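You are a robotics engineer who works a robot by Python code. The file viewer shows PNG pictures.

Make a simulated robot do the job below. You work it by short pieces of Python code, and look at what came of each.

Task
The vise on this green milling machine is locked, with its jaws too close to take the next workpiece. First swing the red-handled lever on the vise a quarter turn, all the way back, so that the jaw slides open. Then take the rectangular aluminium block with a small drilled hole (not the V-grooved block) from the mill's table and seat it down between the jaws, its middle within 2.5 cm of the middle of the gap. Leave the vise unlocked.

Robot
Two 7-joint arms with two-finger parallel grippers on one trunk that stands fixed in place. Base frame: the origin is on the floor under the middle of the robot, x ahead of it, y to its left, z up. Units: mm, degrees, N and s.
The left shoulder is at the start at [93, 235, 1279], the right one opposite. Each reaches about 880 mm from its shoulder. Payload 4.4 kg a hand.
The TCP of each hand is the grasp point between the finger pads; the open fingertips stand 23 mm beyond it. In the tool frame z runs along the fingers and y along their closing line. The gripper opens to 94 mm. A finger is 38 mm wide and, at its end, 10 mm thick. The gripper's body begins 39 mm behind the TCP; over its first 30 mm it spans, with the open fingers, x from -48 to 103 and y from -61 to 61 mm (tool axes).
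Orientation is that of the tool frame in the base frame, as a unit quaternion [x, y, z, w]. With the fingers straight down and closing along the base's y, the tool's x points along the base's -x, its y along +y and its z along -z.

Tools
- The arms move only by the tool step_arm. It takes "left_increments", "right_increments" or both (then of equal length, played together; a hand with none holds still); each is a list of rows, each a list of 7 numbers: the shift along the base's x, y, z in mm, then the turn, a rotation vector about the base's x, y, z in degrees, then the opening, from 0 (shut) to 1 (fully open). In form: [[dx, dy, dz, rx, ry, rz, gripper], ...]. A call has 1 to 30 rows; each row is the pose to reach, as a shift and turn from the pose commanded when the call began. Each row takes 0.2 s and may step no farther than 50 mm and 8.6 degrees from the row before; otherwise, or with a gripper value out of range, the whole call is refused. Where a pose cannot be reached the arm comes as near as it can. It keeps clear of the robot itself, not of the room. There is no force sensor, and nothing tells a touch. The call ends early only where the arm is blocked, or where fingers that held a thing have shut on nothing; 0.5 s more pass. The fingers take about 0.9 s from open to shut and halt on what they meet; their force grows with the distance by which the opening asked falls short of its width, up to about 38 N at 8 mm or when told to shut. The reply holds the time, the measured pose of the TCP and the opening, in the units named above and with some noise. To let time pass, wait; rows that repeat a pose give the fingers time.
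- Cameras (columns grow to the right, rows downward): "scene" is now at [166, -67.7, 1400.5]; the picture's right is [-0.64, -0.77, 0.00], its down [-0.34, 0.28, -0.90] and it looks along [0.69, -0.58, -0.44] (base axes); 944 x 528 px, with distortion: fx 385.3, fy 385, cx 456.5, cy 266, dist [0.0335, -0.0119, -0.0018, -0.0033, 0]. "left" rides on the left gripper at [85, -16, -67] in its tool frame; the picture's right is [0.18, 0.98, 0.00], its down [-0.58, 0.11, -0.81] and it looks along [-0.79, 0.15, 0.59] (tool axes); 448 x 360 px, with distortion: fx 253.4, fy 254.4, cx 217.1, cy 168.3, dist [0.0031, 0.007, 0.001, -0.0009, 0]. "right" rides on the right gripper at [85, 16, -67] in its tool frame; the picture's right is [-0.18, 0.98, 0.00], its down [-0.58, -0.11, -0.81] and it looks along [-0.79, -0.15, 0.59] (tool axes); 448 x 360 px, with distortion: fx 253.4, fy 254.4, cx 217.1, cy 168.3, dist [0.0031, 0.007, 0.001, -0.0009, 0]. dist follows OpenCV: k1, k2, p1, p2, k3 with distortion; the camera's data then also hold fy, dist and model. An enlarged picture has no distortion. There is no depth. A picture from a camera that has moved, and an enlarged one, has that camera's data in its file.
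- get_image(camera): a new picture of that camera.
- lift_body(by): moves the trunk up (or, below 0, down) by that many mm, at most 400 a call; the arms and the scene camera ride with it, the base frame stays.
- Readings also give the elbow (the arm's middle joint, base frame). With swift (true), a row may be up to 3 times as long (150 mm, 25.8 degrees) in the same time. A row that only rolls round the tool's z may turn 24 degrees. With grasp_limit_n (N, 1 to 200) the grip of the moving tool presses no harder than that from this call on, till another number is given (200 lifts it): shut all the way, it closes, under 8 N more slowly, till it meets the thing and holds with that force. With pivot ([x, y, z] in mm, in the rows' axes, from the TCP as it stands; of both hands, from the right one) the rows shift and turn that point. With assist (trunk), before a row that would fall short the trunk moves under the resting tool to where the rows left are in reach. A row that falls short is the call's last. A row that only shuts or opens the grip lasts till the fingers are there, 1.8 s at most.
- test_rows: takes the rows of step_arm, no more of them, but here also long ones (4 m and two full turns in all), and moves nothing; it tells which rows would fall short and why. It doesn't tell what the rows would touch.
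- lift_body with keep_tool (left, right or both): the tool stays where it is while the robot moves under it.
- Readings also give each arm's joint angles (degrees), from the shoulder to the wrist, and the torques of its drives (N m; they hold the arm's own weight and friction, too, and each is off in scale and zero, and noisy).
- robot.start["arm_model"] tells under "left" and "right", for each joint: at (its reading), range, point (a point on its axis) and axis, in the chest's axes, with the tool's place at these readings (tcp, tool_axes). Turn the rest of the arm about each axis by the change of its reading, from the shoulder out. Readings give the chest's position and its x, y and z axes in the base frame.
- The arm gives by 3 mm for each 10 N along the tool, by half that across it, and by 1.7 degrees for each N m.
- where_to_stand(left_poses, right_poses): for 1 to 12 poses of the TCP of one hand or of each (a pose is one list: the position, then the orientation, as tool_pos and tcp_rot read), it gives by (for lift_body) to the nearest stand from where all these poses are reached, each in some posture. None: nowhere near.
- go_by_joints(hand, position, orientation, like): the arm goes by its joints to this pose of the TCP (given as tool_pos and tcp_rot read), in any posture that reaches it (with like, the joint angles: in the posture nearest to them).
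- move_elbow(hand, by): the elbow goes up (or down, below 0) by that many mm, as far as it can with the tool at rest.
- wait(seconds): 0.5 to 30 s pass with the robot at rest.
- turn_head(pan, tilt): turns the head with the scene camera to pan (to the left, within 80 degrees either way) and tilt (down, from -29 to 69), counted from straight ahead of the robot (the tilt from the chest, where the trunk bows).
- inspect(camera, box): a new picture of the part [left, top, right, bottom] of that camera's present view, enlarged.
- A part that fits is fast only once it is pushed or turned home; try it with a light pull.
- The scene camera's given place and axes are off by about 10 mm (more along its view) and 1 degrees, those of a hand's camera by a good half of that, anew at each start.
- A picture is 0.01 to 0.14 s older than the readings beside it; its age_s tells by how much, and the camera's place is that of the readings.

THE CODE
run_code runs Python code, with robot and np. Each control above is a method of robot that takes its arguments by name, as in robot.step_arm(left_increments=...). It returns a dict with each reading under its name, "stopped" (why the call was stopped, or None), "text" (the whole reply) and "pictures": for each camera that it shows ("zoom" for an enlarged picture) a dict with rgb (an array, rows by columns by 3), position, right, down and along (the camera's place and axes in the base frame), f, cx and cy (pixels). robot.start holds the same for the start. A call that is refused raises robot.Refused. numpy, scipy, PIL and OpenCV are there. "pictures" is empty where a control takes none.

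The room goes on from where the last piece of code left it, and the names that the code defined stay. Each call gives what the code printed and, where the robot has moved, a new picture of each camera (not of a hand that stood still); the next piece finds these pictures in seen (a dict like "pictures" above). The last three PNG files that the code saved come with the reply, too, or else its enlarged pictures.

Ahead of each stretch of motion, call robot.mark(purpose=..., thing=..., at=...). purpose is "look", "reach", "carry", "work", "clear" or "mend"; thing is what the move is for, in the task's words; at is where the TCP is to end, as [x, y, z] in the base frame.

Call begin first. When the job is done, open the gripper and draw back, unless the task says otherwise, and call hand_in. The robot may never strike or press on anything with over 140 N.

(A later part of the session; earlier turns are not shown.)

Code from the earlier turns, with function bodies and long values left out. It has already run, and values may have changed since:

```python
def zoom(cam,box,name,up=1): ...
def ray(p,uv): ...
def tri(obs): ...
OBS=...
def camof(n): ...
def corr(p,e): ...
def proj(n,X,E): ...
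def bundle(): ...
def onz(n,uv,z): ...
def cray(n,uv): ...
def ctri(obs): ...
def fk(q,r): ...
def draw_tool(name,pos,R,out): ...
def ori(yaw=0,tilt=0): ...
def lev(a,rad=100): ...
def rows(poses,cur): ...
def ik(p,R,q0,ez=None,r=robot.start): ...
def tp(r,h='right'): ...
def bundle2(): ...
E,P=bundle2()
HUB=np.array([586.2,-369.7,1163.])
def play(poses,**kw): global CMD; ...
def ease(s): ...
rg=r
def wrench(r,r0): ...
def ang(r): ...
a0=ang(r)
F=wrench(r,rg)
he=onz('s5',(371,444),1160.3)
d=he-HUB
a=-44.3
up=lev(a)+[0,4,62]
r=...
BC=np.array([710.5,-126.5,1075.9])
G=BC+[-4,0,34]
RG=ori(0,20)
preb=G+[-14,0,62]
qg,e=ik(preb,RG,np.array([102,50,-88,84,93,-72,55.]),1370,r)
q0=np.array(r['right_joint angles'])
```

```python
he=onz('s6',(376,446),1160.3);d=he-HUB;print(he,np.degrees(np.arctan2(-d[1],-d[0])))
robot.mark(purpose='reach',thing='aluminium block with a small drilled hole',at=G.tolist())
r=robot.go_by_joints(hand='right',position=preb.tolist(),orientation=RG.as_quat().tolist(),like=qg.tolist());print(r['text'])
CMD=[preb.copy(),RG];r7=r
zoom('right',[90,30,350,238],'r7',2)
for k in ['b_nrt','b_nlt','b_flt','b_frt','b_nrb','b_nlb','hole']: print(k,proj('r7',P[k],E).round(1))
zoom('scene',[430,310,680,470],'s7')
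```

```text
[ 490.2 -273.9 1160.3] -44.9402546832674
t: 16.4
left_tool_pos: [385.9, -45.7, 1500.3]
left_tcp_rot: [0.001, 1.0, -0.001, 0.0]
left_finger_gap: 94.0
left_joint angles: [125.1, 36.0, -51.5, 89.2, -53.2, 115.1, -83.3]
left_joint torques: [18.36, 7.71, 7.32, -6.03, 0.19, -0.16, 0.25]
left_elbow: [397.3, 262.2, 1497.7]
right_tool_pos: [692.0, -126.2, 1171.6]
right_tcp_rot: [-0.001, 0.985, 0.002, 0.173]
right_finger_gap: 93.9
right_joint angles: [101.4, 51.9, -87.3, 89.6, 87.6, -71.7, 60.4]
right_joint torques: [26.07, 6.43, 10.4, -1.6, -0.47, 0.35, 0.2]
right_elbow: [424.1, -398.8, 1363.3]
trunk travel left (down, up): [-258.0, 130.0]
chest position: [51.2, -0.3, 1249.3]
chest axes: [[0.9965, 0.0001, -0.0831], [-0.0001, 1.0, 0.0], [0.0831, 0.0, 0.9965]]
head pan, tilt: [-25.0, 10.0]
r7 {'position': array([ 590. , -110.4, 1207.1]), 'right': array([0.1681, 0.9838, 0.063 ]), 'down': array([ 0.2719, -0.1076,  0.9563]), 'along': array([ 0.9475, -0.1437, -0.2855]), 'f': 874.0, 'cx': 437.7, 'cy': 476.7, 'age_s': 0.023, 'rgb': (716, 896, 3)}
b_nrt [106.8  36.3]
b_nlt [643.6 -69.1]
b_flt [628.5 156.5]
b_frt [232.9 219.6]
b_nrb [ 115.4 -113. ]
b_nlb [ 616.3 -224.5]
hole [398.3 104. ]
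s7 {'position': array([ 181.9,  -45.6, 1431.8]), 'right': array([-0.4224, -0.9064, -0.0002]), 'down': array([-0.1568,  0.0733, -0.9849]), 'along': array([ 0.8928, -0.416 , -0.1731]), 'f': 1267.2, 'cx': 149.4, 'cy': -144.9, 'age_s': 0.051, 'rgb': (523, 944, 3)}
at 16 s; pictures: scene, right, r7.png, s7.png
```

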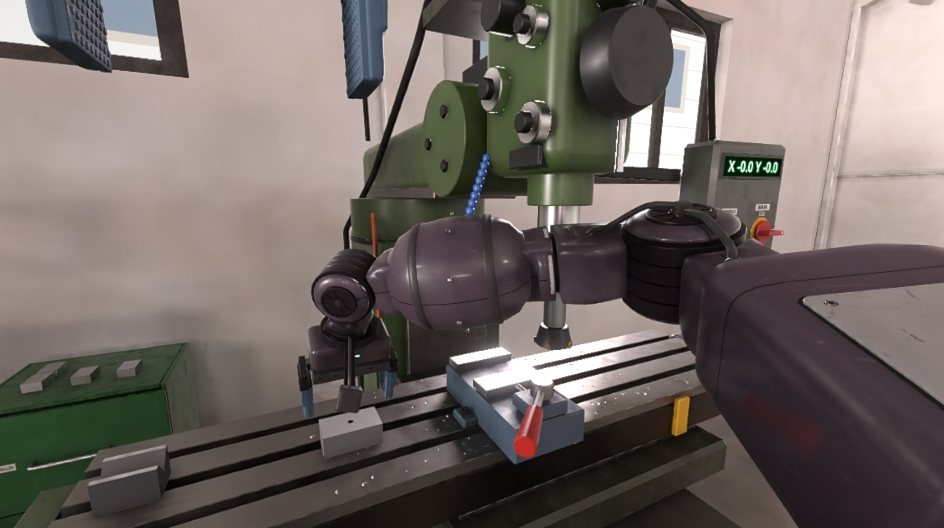

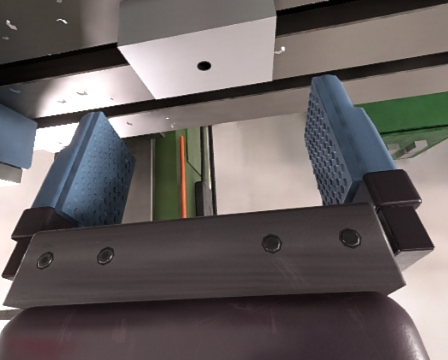

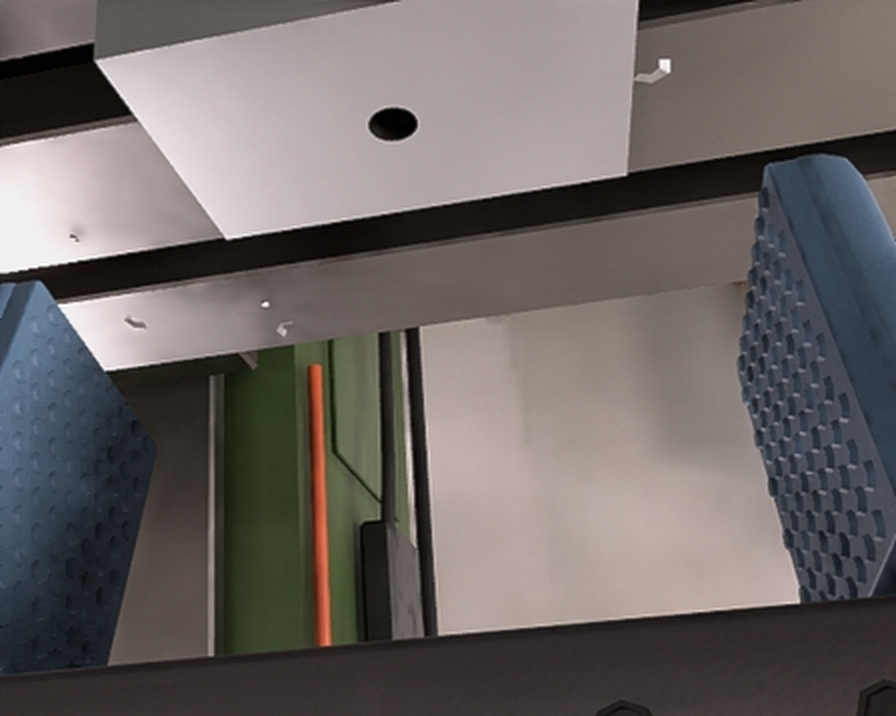

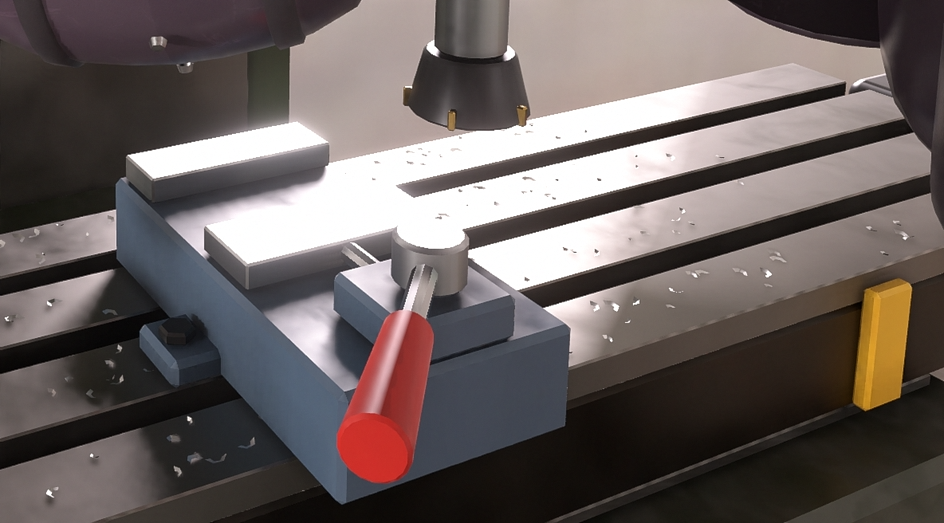

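```python
OBS['b_nrt']+=[('r7',(96,61))];OBS['b_flt']+=[('r7',(626,175))];OBS['b_frt']+=[('r7',(226,239))];OBS['hole']+=[('r7',(393,124))]
Eold=dict(E)
E,P=bundle2()
zoom('scene',[280,340,420,470],'s8')
draw_tool('s8',tp(r7)[0],tp(r7)[1].as_matrix(),'g.png')
for k in ['b_nrt','b_nlt','b_flt','b_frt','b_nrb','b_nlb','hole']: print(k,proj('s8',P[k],E).round(1))
zoom('scene',[435,335,555,405],'s9')
```

```text
cost 44.05599124828814 {'s': array([ 3.32,  4.43,  1.19, -0.11,  0.22,  0.51]), 'l': array([ 0.71,  2.44, 12.52, -0.12, -0.19,  0.8 ]), 'r': array([ 4.07,  2.55, -5.87,  0.29,  0.14,  0.31])} [ 26.7  40.6  22.3 -49.6]
b_nrt [ 685.7 -168.3 1108.7] [[1.0, -2.0], [-1.0, -0.0], [0.0, 1.0], [2.0, -1.0]]
b_nlt [ 685.9  -88.  1108.6] [[1.0, -0.0], [0.0, 1.0], [1.0, 1.0]]
b_flt [ 736.3  -87.6 1108.6] [[-2.0, -1.0], [3.0, 1.0], [3.0, 1.0], [-3.0, -1.0]]
b_frt [ 735.9 -168.5 1108.7] [[1.0, -1.0], [-1.0, 1.0], [-1.0, 2.0], [1.0, -2.0]]
b_nrb [ 685.8 -168.1 1078.5] [[0.0, -0.0], [-3.0, -1.0], [-0.0, -0.0]]
b_nlb [ 685.9  -88.  1078.5] [[1.0, 0.0], [0.0, 0.0], [1.0, 0.0]]
hole [ 711.1 -128.  1108.6] [[0.0, -1.0], [2.0, 1.0], [2.0, 1.0], [-1.0, -0.0]]
v_nlt [ 562.3 -311.9 1127.3] [[-4.0, 3.0], [-1.0, 1.0], [0.0, -0.0], [2.0, -0.0]]
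v_nlb [ 562.5 -311.9 1080.6] [[-2.0, -1.0], [2.0, -2.0], [-2.0, -1.0], [-0.0, 3.0], [2.0, -1.0]]
p_nlt [ 563.5 -341.4 1148. ] [[-2.0, 2.0], [-1.0, -1.0], [-1.0, 1.0]]
p_nlb [ 563.9 -341.9 1131.6] [[-1.0, -5.0], [1.0, 0.0], [-1.0, -3.0]]
hub [ 585.9 -370.5 1173.4] [[-2.0, 2.0], [1.0, -0.0], [-1.0, 2.0], [1.0, 1.0], [1.0, -0.0]]
h_end [ 489.4 -465.6 1162. ] [[-1.0, -1.0], [-3.0, -4.0], [-0.0, 2.0]]
h_in [ 542.8 -413.6 1161.4] [[0.0, 0.0], [0.0, 0.0]]
fj_nrt [ 745.9 -425.1 1142.5] [[-1.0, 2.0], [0.0, 2.0], [2.0, 0.0]]
fj_frt [ 779.8 -425.6 1142.5] [[-0.0, 1.0], [-1.0, 0.0]]
fj_nrb [ 746.  -425.5 1130.8] [[0.0, 0.0], [0.0, 0.0]]
mj_frt [ 695.2 -425.5 1142.5] [[-1.0, -1.0], [1.0, 2.0]]
mj_nrt [ 653.2 -425.1 1142.5] [[-0.0, -0.0], [0.0, 0.0]]
mj_nlt [ 654.6 -316.6 1142.5] [[-1.0, -0.0], [0.0, 1.0], [2.0, 1.0]]
noz [ 755.7 -382.6 1301.2] [[-1.0, 1.0], [1.0, -1.0]]
r3 [ 27. -41. -50.] [0.9 0.1]
r3 [ 27. -22. -50.] [ 0.2 -0.3]
r3 [ 27.  22. -50.] [-0.5  0.3]
r3 [ 27.  41. -50.] [1.1 0.3]
l3 [ 27. -22. -50.] [-0.1  1.3]
l3 [ 27.  22. -50.] [ 1.2 -0.5]
l3 [ 27.  41. -50.] [-1.3 -0.9]
s2_grip [ 27. -41. -50.] [1.8 0.6]
s2_grip [ 27. -22. -50.] [0.6 1. ]
s2_grip [ 27.  22. -50.] [0.3 0.3]
s2_grip [ 27.  41. -50.] [ 0.2 -0.3]
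s2_grip [-19 -47  23] [-2.9  3.3]
s2_grip [ 19 -47  23] [-3.5  1.8]
s3 [ 0 56 23] [-0.9 -0.8]
r3 [ 19 -47  23] [ 7.1 -0.5]
r3 [19 47 23] [-8.2  4.7]
s8 {'position': array([ 181.9,  -45.6, 1431.8]), 'right': array([-0.4224, -0.9064, -0.0002]), 'down': array([-0.1568,  0.0733, -0.9849]), 'along': array([ 0.8928, -0.416 , -0.1731]), 'f': 1557.2, 'cx': 897.0, 'cy': -297.0, 'age_s': 0.051, 'rgb': (523, 944, 3)}
b_nrt [602.9 335.5]
b_nlt [367.3 395.9]
b_flt [349.  319.8]
b_frt [569.7 268.1]
b_nrb [605.8 412. ]
b_nlb [373.3 476.4]
hole [474.7 327.7]
s9 {'position': array([ 181.9,  -45.6, 1431.8]), 'right': array([-0.4224, -0.9064, -0.0002]), 'down': array([-0.1568,  0.0733, -0.9849]), 'along': array([ 0.8928, -0.416 , -0.1731]), 'f': 2885.2, 'cx': 183.3, 'cy': -517.0, 'age_s': 0.051, 'rgb': (523, 944, 3)}
at 16 s; pictures: s8.png, g.png, s9.png
```

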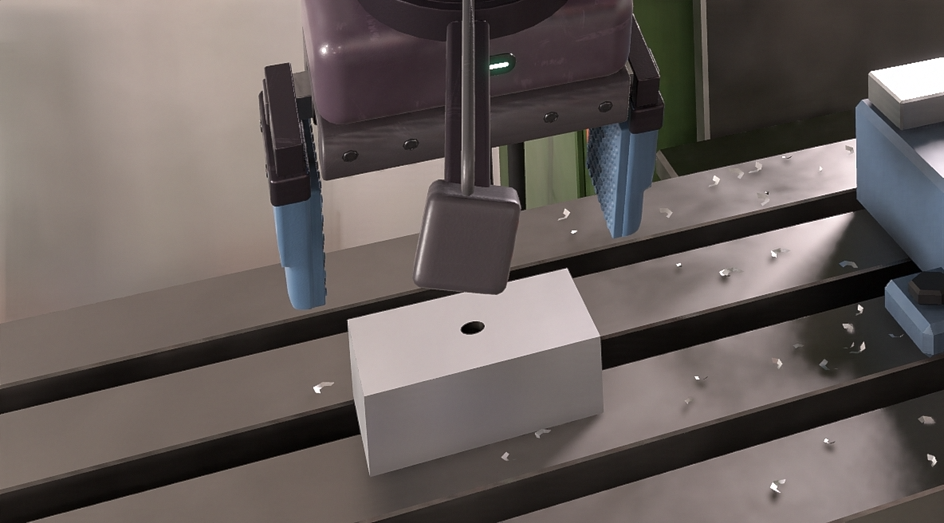

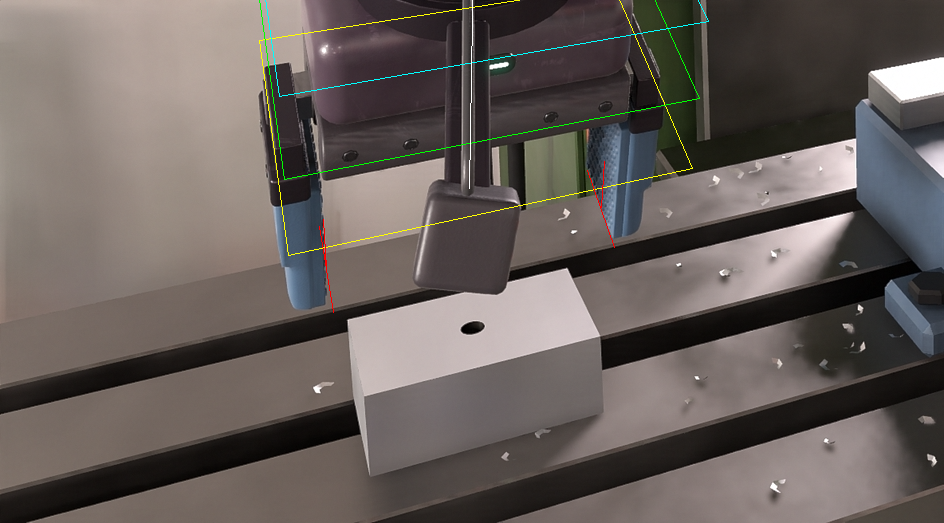

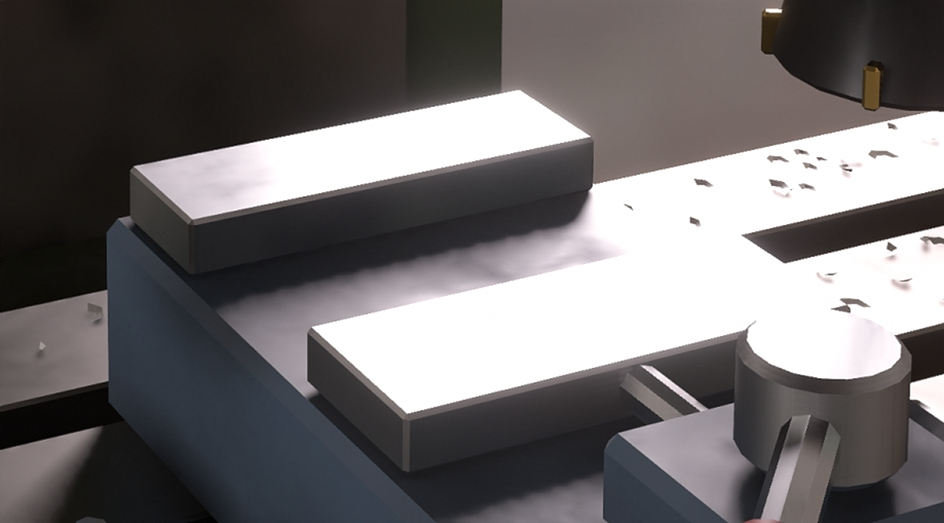

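```python
print('jaw bottoms',onz('s9',(195,274),1130.5),onz('s9',(308,381),1130.5),onz('s9',(592,188),1130.5))
print('jaw tops',onz('s9',(193,220),1142.5),onz('s9',(313,327),1142.5),onz('s9',(589,136),1142.5),onz('s9',(742,235),1142.5))
BC=np.array([711,-128.4,1078.5]);G=BC+[-4,0,33]
robot.mark(purpose='reach',thing='aluminium block with a small drilled hole',at=G.tolist())
ps=[(preb+(G-preb)*np.array([ease(min(1,s*1.2)),min(1,s*2),ease(s)]),RG,1) for s in np.linspace(0,1,7)[1:]]+[(G,RG,0)]
r=play(ps,grasp_limit_n=36);r10=r
zoom('scene',[280,340,420,470],'s10')
zoom('right',[0,0,448,360],'r10',2)
```

```text
jaw bottoms [ 745.4 -315.8 1130.5] [ 688.4 -315.3 1130.5] [ 745.1 -424.2 1130.5]
jaw tops [ 748.1 -316.7 1142.5] [ 688.6 -316.6 1142.5] [ 748.6 -425.4 1142.5] [ 685.4 -425.3 1142.5]
t 19.6 stopped None pos [ 707.6 -130.7 1112.2] err [ 0.6 -2.3  0.7] [0.2 0.2 0.2] gap 79.6 
 q [96.2, 49.3, -88.3, 86.7, 83.4, -67.7, 60.3] tau [28.79, 7.48, 11.32, -1.45, -0.51, 0.35, 0.18] elbow [433.6, -392.1, 1329.1]
s10 {'position': array([ 182.7,  -45.6, 1431.5]), 'right': array([-0.4224, -0.9064,  0.0001]), 'down': array([-0.1573,  0.0733, -0.9848]), 'along': array([ 0.8926, -0.416 , -0.1736]), 'f': 1557.2, 'cx': 897.0, 'cy': -297.0, 'age_s': 0.049, 'rgb': (523, 944, 3)}
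r10 {'position': array([ 605.3, -114.8, 1147.8]), 'right': array([0.1701, 0.9833, 0.0649]), 'down': array([ 0.2715, -0.11  ,  0.9561]), 'along': array([ 0.9473, -0.145 , -0.2857]), 'f': 508.4, 'cx': 433.7, 'cy': 336.3, 'age_s': 0.054, 'rgb': (716, 896, 3)}
at 20 s; pictures: scene, right, s10.png, r10.png
```

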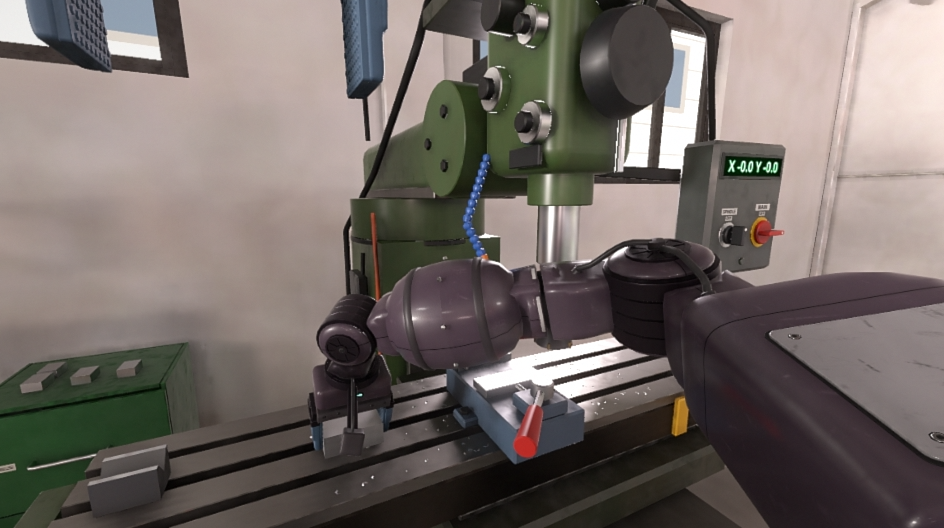

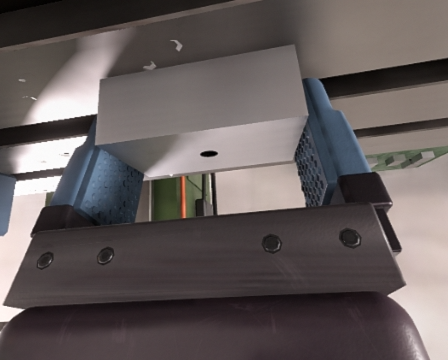

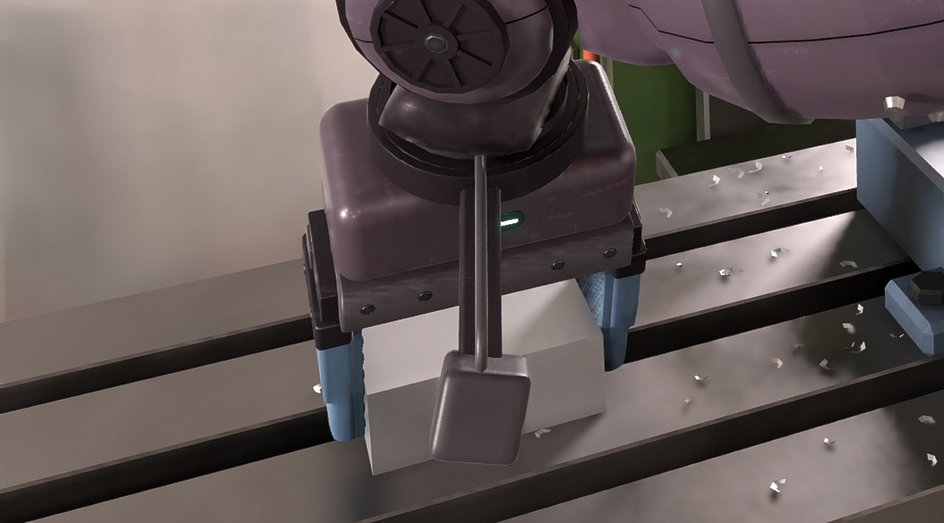

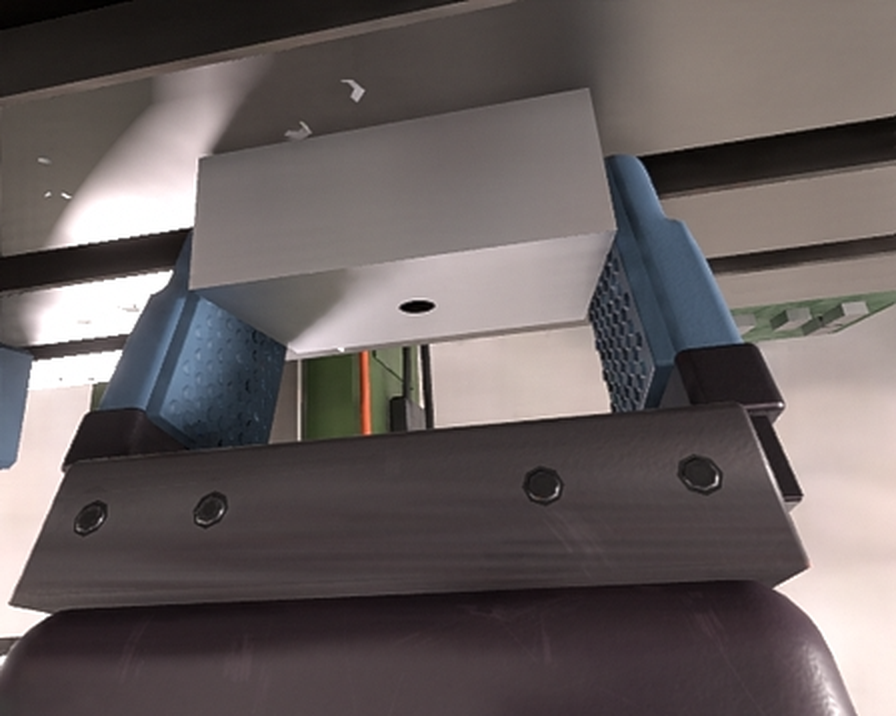

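```python
from scipy.interpolate import PchipInterpolator
SEAT=np.array([713.2,-371.,1163.5])
HOV=SEAT+[0,0,22]
way=np.array([G,G+[0,-2,22],[706,-165,1178],[707,-235,1196],[710,-325,1193],HOV])
s=np.r_[0,np.cumsum(np.linalg.norm(np.diff(way,axis=0),axis=1))];f=PchipInterpolator(s/s[-1],way)
ps=[(f(ease(u)),RG,0) for u in np.linspace(0,1,17)[1:]]
t=robot.test_rows(right_increments=rows(ps,CMD))['text'];print(t)
if 'every row' in t:
    robot.mark(purpose='carry',thing='aluminium block with a small drilled hole',at=SEAT.tolist())
    r=play(ps);r11=r
    zoom('scene',[420,240,620,420],'s11a')
    zoom('scene',[435,335,555,405],'s11')
    zoom('right',[0,0,448,360],'r11',2)
```

```text
every row is in reach
t 23.1 stopped None pos [ 713.2 -370.1 1185.4] err [-0.   0.9 -0.1] [0.2 0.2 0.2] gap 79.6 
 q [94.4, 72.7, -85.5, 82.8, 94.4, -68.7, 30.7] tau [25.64, 7.06, 11.95, -1.56, -0.48, 0.5, 0.13] elbow [342.6, -509.3, 1353.5]
s11a {'position': array([ 183.1,  -45.8, 1430.8]), 'right': array([-0.4224, -0.9064, -0.0001]), 'down': array([-0.1573,  0.0734, -0.9848]), 'along': array([ 0.8927, -0.416 , -0.1736]), 'f': 1121.1, 'cx': 287.5, 'cy': 75.6, 'age_s': 0.035, 'rgb': (523, 944, 3)}
s11 {'position': array([ 183.1,  -45.8, 1430.8]), 'right': array([-0.4224, -0.9064, -0.0001]), 'down': array([-0.1573,  0.0734, -0.9848]), 'along': array([ 0.8927, -0.416 , -0.1736]), 'f': 2885.2, 'cx': 183.3, 'cy': -517.0, 'age_s': 0.035, 'rgb': (523, 944, 3)}
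r11 {'position': array([ 609.5, -355.4, 1219.8]), 'right': array([0.1702, 0.9833, 0.0648]), 'down': array([ 0.2732, -0.1103,  0.9556]), 'along': array([ 0.9467, -0.1449, -0.2874]), 'f': 508.4, 'cx': 433.7, 'cy': 336.3, 'age_s': 0.04, 'rgb': (716, 896, 3)}
at 23 s; pictures: scene, right, s11a.png, s11.png, r11.png
```

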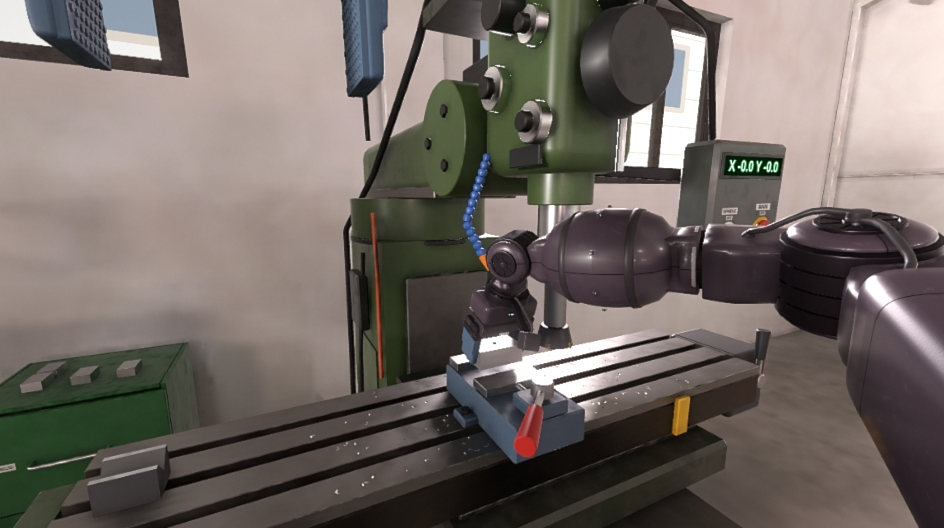

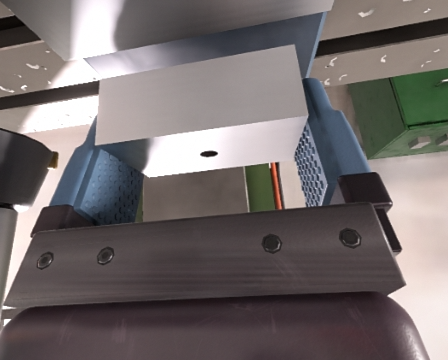

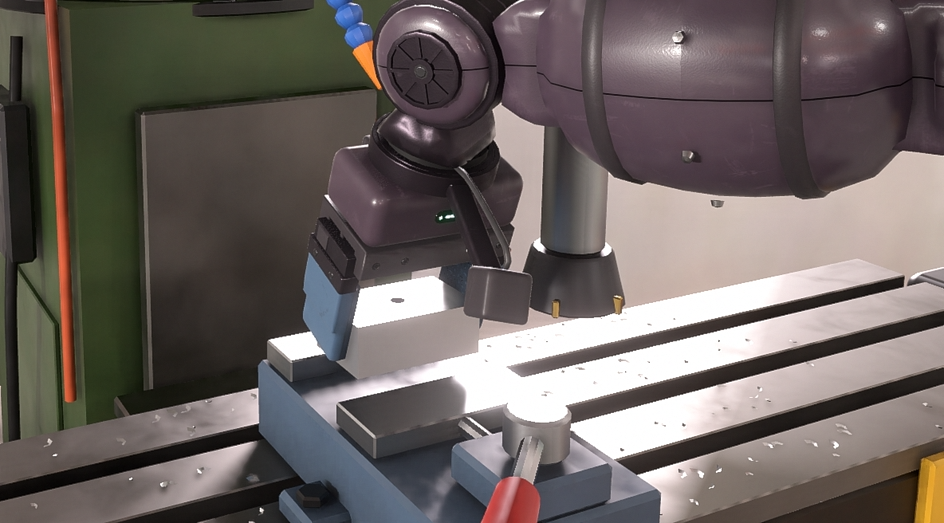

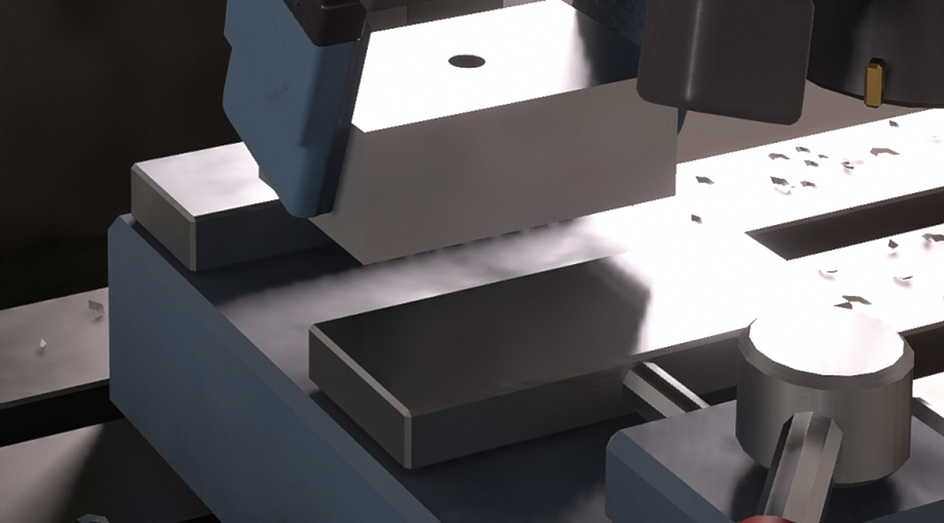

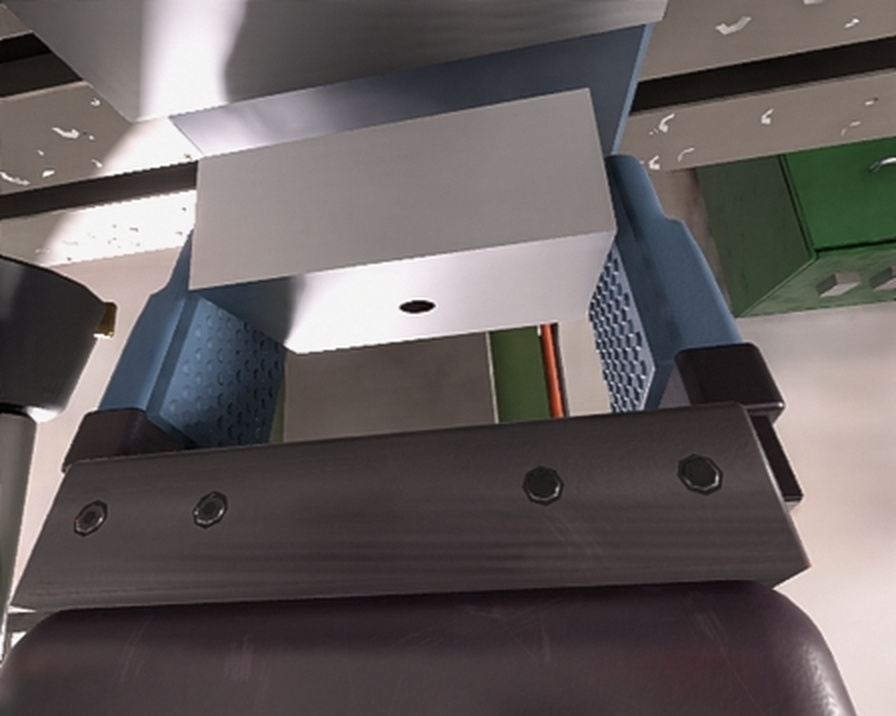

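```python
for k,a,b in [('blk nlb',(364,264),(588,88)),('blk nrb',(676,195),(199,157)),('blk nlt',(365,132),(615,230)),('hole',(466,61),(417,306)),('jaw flt',(314,324),(661,21)),('jaw frt',(745,231),(133,122))]:
    print(k,ctri([('s11',a),('r11',b)]))
print(onz('s11',(259,176),1152),onz('s11',(197,271),1130.5),onz('s11',(310,378),1130.5))
```

```text
blk nlb (array([ 690.3, -329.7, 1152.1]), [0.4, 0.4])
blk nrb (array([ 688.6, -409.7, 1153.1]), [0.9, 0.9])
blk nlt (array([ 690.7, -329.9, 1182.2]), [0.0, 0.0])
hole (array([ 718.5, -371.3, 1181.1]), [0.0, 0.0])
jaw flt (array([ 686.4, -315.5, 1143.3]), [0.3, 0.3])
jaw frt (array([ 687. , -426.6, 1141.7]), [0.1, 0.1])
[ 742.4 -330.5 1152. ] [ 745.2 -315.9 1130.5] [ 688.3 -315.3 1130.5]
at 23 s; pictures: none, as the robot has not moved
```

```python
SEAT=HOV+[.3,-.3,-23.5]
robot.mark(purpose='carry',thing='aluminium block with a small drilled hole',at=SEAT.tolist())
r=play([(HOV+(SEAT-HOV)*u,RG,0) for u in(.15,.35,.55,.75,.9,1)]);r12=r
print(wrench(r,r11))
zoom('scene',[420,240,620,420],'s12a')
zoom('scene',[435,335,555,405],'s12')
zoom('right',[0,0,448,360],'r12',2)
```

```text
t 24.9 stopped None pos [ 712.6 -372.  1162.3] err [-0.9 -0.7  0.3] [0.2 0.2 0.2] gap 79.6 
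 q [92.4, 72.5, -85.7, 83.5, 93.2, -66.6, 31.5] tau [25.15, 7.22, 11.82, -2.34, -0.4, 0.49, 0.29] elbow [341.6, -511.1, 1342.7]
[ 1.9 -0.9 -0.8]
s12a {'position': array([ 183.1,  -45.8, 1430.8]), 'right': array([-0.4224, -0.9064,  0.    ]), 'down': array([-0.1573,  0.0734, -0.9848]), 'along': array([ 0.8926, -0.416 , -0.1736]), 'f': 1121.1, 'cx': 287.5, 'cy': 75.6, 'age_s': 0.027, 'rgb': (523, 944, 3)}
s12 {'position': array([ 183.1,  -45.8, 1430.8]), 'right': array([-0.4224, -0.9064,  0.    ]), 'down': array([-0.1573,  0.0734, -0.9848]), 'along': array([ 0.8926, -0.416 , -0.1736]), 'f': 2885.2, 'cx': 183.3, 'cy': -517.0, 'age_s': 0.027, 'rgb': (523, 944, 3)}
r12 {'position': array([ 610.3, -357.7, 1198.6]), 'right': array([0.1707, 0.9833, 0.0632]), 'down': array([ 0.2728, -0.1089,  0.9558]), 'along': array([ 0.9468, -0.1459, -0.2869]), 'f': 508.4, 'cx': 433.7, 'cy': 336.3, 'age_s': 0.033, 'rgb': (716, 896, 3)}
at 25 s; pictures: scene, right, s12a.png, s12.png, r12.png
```

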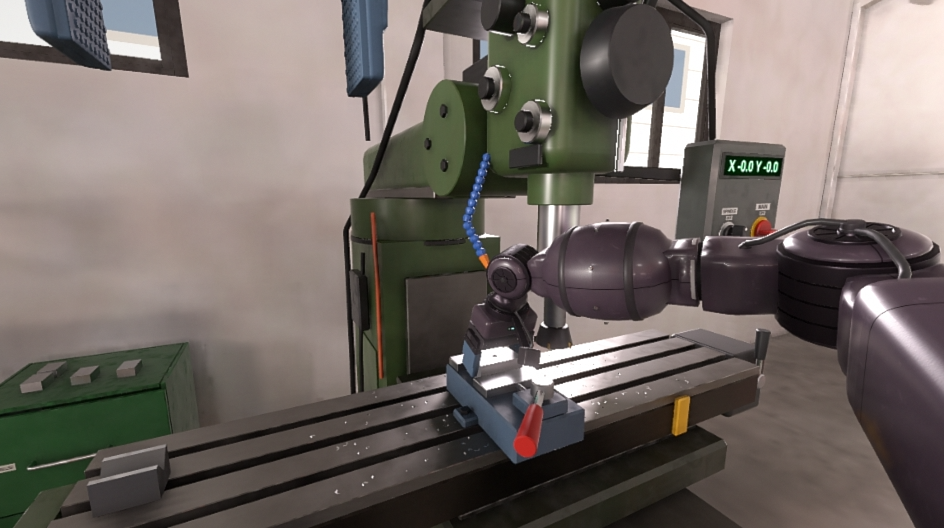

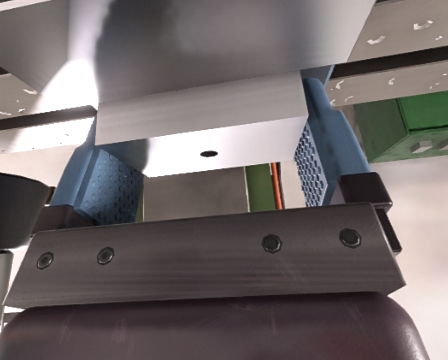

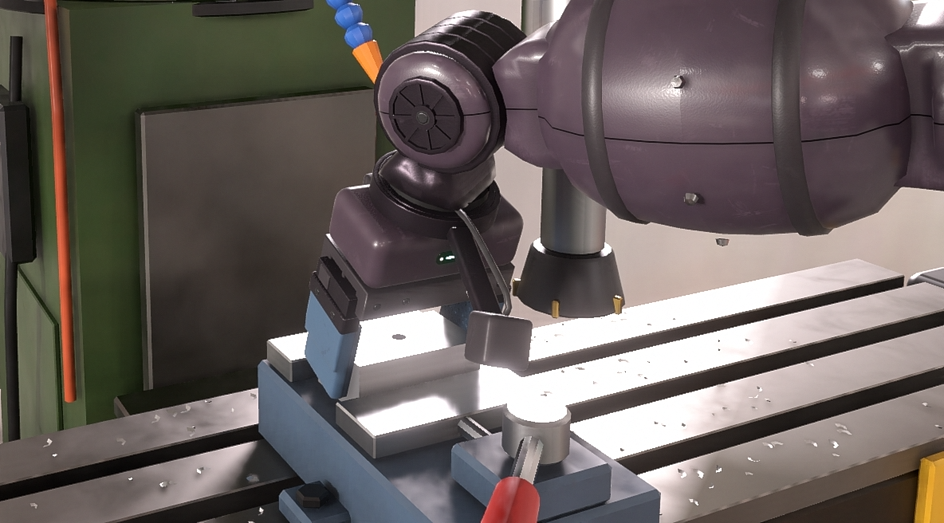

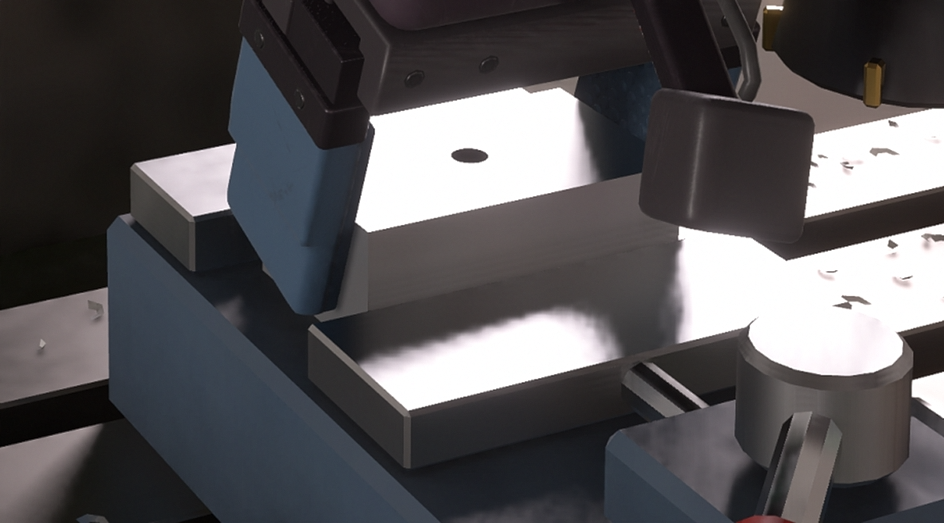

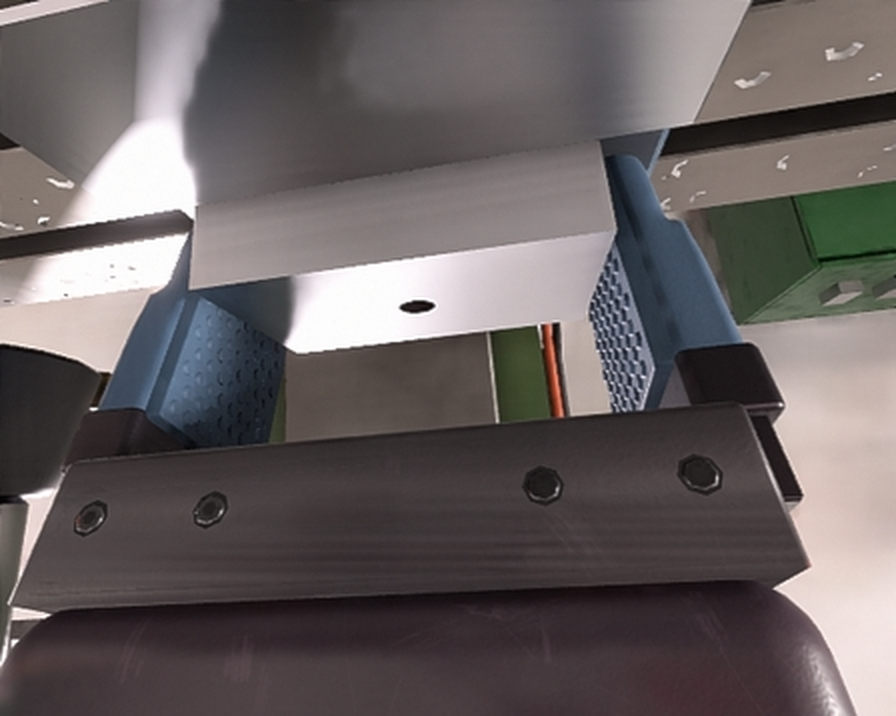

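```python
c=ctri([('s12',(368,231)),('r12',(615,230))]);j=ctri([('s12',(314,324)),('r12',(694,122))]);print(c,j,onz('s12',(263,272),1130.5))
if c[0][2]-j[0][2]<19.5:
    END=np.array([540,-420,1275.])
    way=np.array([SEAT,SEAT+[-3,0,16],SEAT+[-14,0,42],[665,-372,1240],[605,-390,1264],END])
    s=np.r_[0,np.cumsum(np.linalg.norm(np.diff(way,axis=0),axis=1))];f=PchipInterpolator(s/s[-1],way)
    ps=[(SEAT,RG,1)]+[(f(ease(u)),RG,1) for u in np.linspace(0,1,13)[1:]]
    t=robot.test_rows(right_increments=rows(ps,CMD))['text'];print(t)
    if 'every row' in t:
        robot.mark(purpose='clear',thing='aluminium block with a small drilled hole',at=END.tolist())
        r=play(ps)
        zoom('scene',[430,310,680,470],'s13a')
        zoom('scene',[435,335,555,405],'s13')
        zoom('right',[200,20,400,180],'r13',2)
```

```text
(array([ 693. , -331.8, 1159.4]), [0.8, 0.8]) (array([ 688.6, -316.3, 1143. ]), [0.6, 0.6]) [ 737.9 -329.3 1130.5]
every row is in reach
t 29.0 stopped None pos [ 540.6 -420.4 1275.1] err [ 0.6 -0.4  0.1] [ 0.1 -0.   0.1] gap 93.6 
 q [98.8, 100.1, -79.2, 111.6, 99.8, -77.8, 33.9] tau [13.83, 2.0, 10.27, -2.42, -0.39, 0.45, 0.23] elbow [181.3, -581.4, 1391.3]
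s13a {'position': array([ 182.8,  -45.6, 1431. ]), 'right': array([-0.4225, -0.9064,  0.    ]), 'down': array([-0.1571,  0.0732, -0.9849]), 'along': array([ 0.8927, -0.4161, -0.1733]), 'f': 1267.2, 'cx': 149.4, 'cy': -144.9, 'age_s': 0.045, 'rgb': (523, 944, 3)}
s13 {'position': array([ 182.8,  -45.6, 1431. ]), 'right': array([-0.4225, -0.9064,  0.    ]), 'down': array([-0.1571,  0.0732, -0.9849]), 'along': array([ 0.8927, -0.4161, -0.1733]), 'f': 2885.2, 'cx': 183.3, 'cy': -517.0, 'age_s': 0.045, 'rgb': (523, 944, 3)}
r13 {'position': array([ 436.7, -405.1, 1310.4]), 'right': array([0.1716, 0.983 , 0.0645]), 'down': array([ 0.2691, -0.1098,  0.9568]), 'along': array([ 0.9477, -0.1469, -0.2834]), 'f': 1137.0, 'cx': 76.9, 'cy': 663.9, 'age_s': 0.05, 'rgb': (716, 896, 3)}
at 29 s; pictures: scene, right, s13a.png, s13.png, r13.png
```

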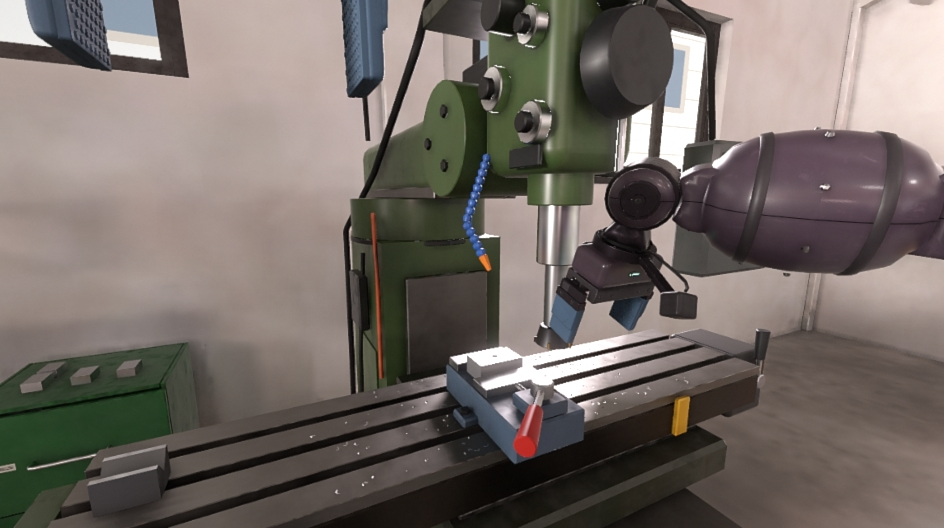

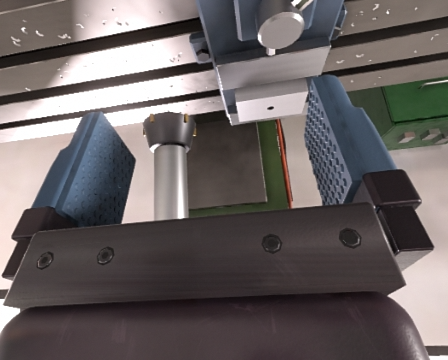

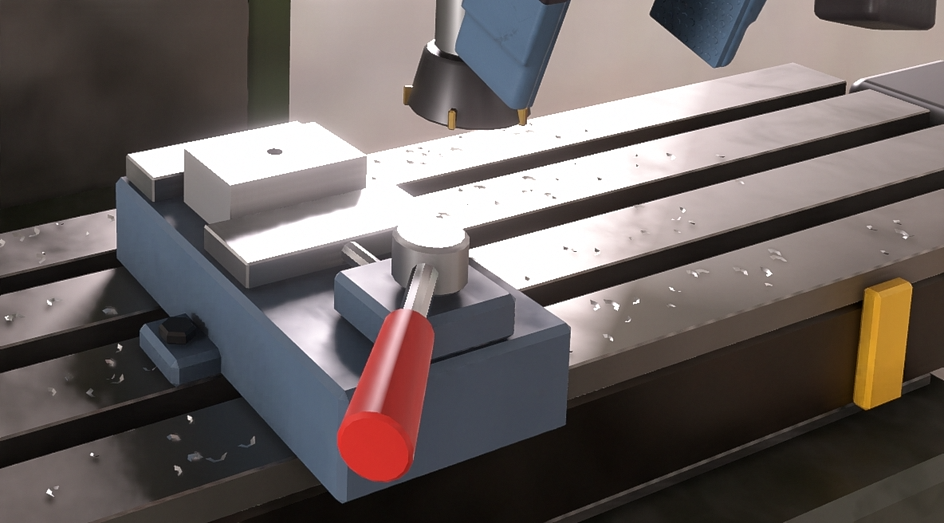

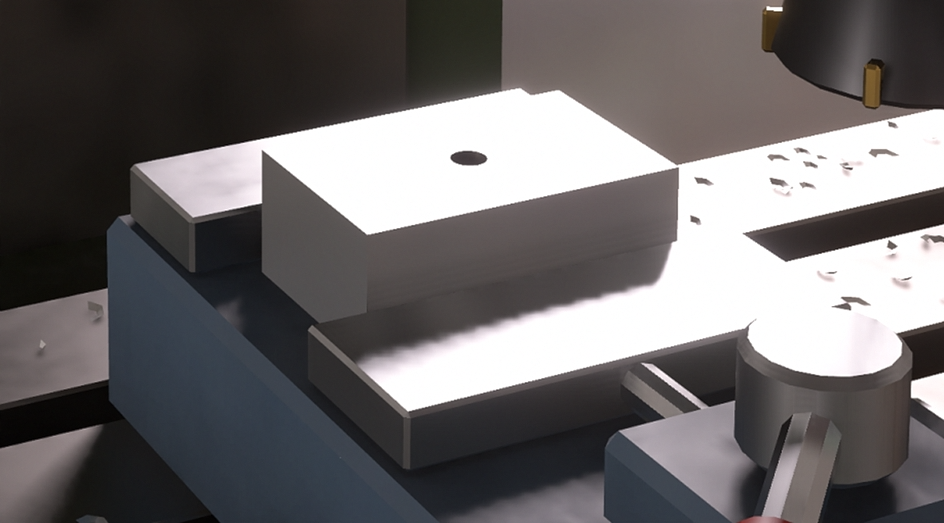

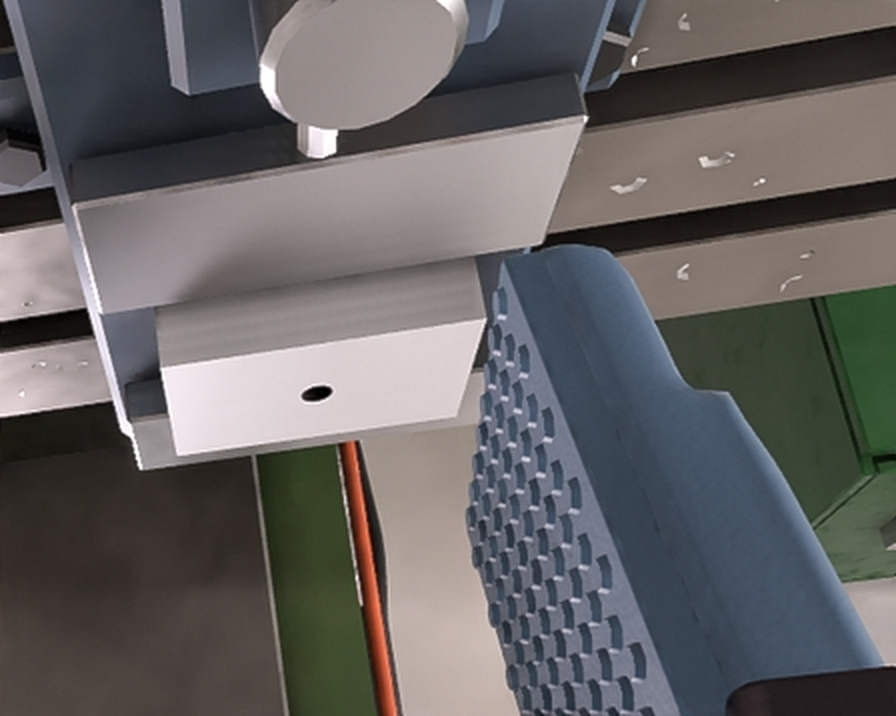

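```python
for k,a,b in [('nlt',(367,234),(485,319)),('nrt',(678,167),(163,367)),('flt',(262,150),(457,416)),('frt',(558,91),(178,455)),('hole',(469,158),(316,393)),('jaw flt',(314,325),(541,244)),('jaw frt',(744,233),(103,314))]:
    print(k,ctri([('s13',a),('r13',b)]))
he=onz('s13a',(375,446),1162);d=he-P['hub'];print(np.degrees(np.arctan2(-d[1],-d[0])))
```

```text
nlt (array([ 693.3, -331.7, 1158.5]), [0.5, 0.5])
nrt (array([ 693.1, -412.1, 1158.3]), [0.4, 0.4])
flt (array([ 742.9, -331.5, 1158.8]), [0.5, 0.5])
frt (array([ 744. , -412.6, 1158. ]), [0.4, 0.4])
hole (array([ 718.6, -372.4, 1158.2]), [0.4, 0.4])
jaw flt (array([ 688.9, -316.5, 1142.8]), [0.5, 0.5])
jaw frt (array([ 687.1, -425.9, 1142.8]), [1.2, 1.2])
-45.286143225493745
at 29 s; pictures: none, as the robot has not moved
```

Request:
hand_in()

```text
Handed in.
```

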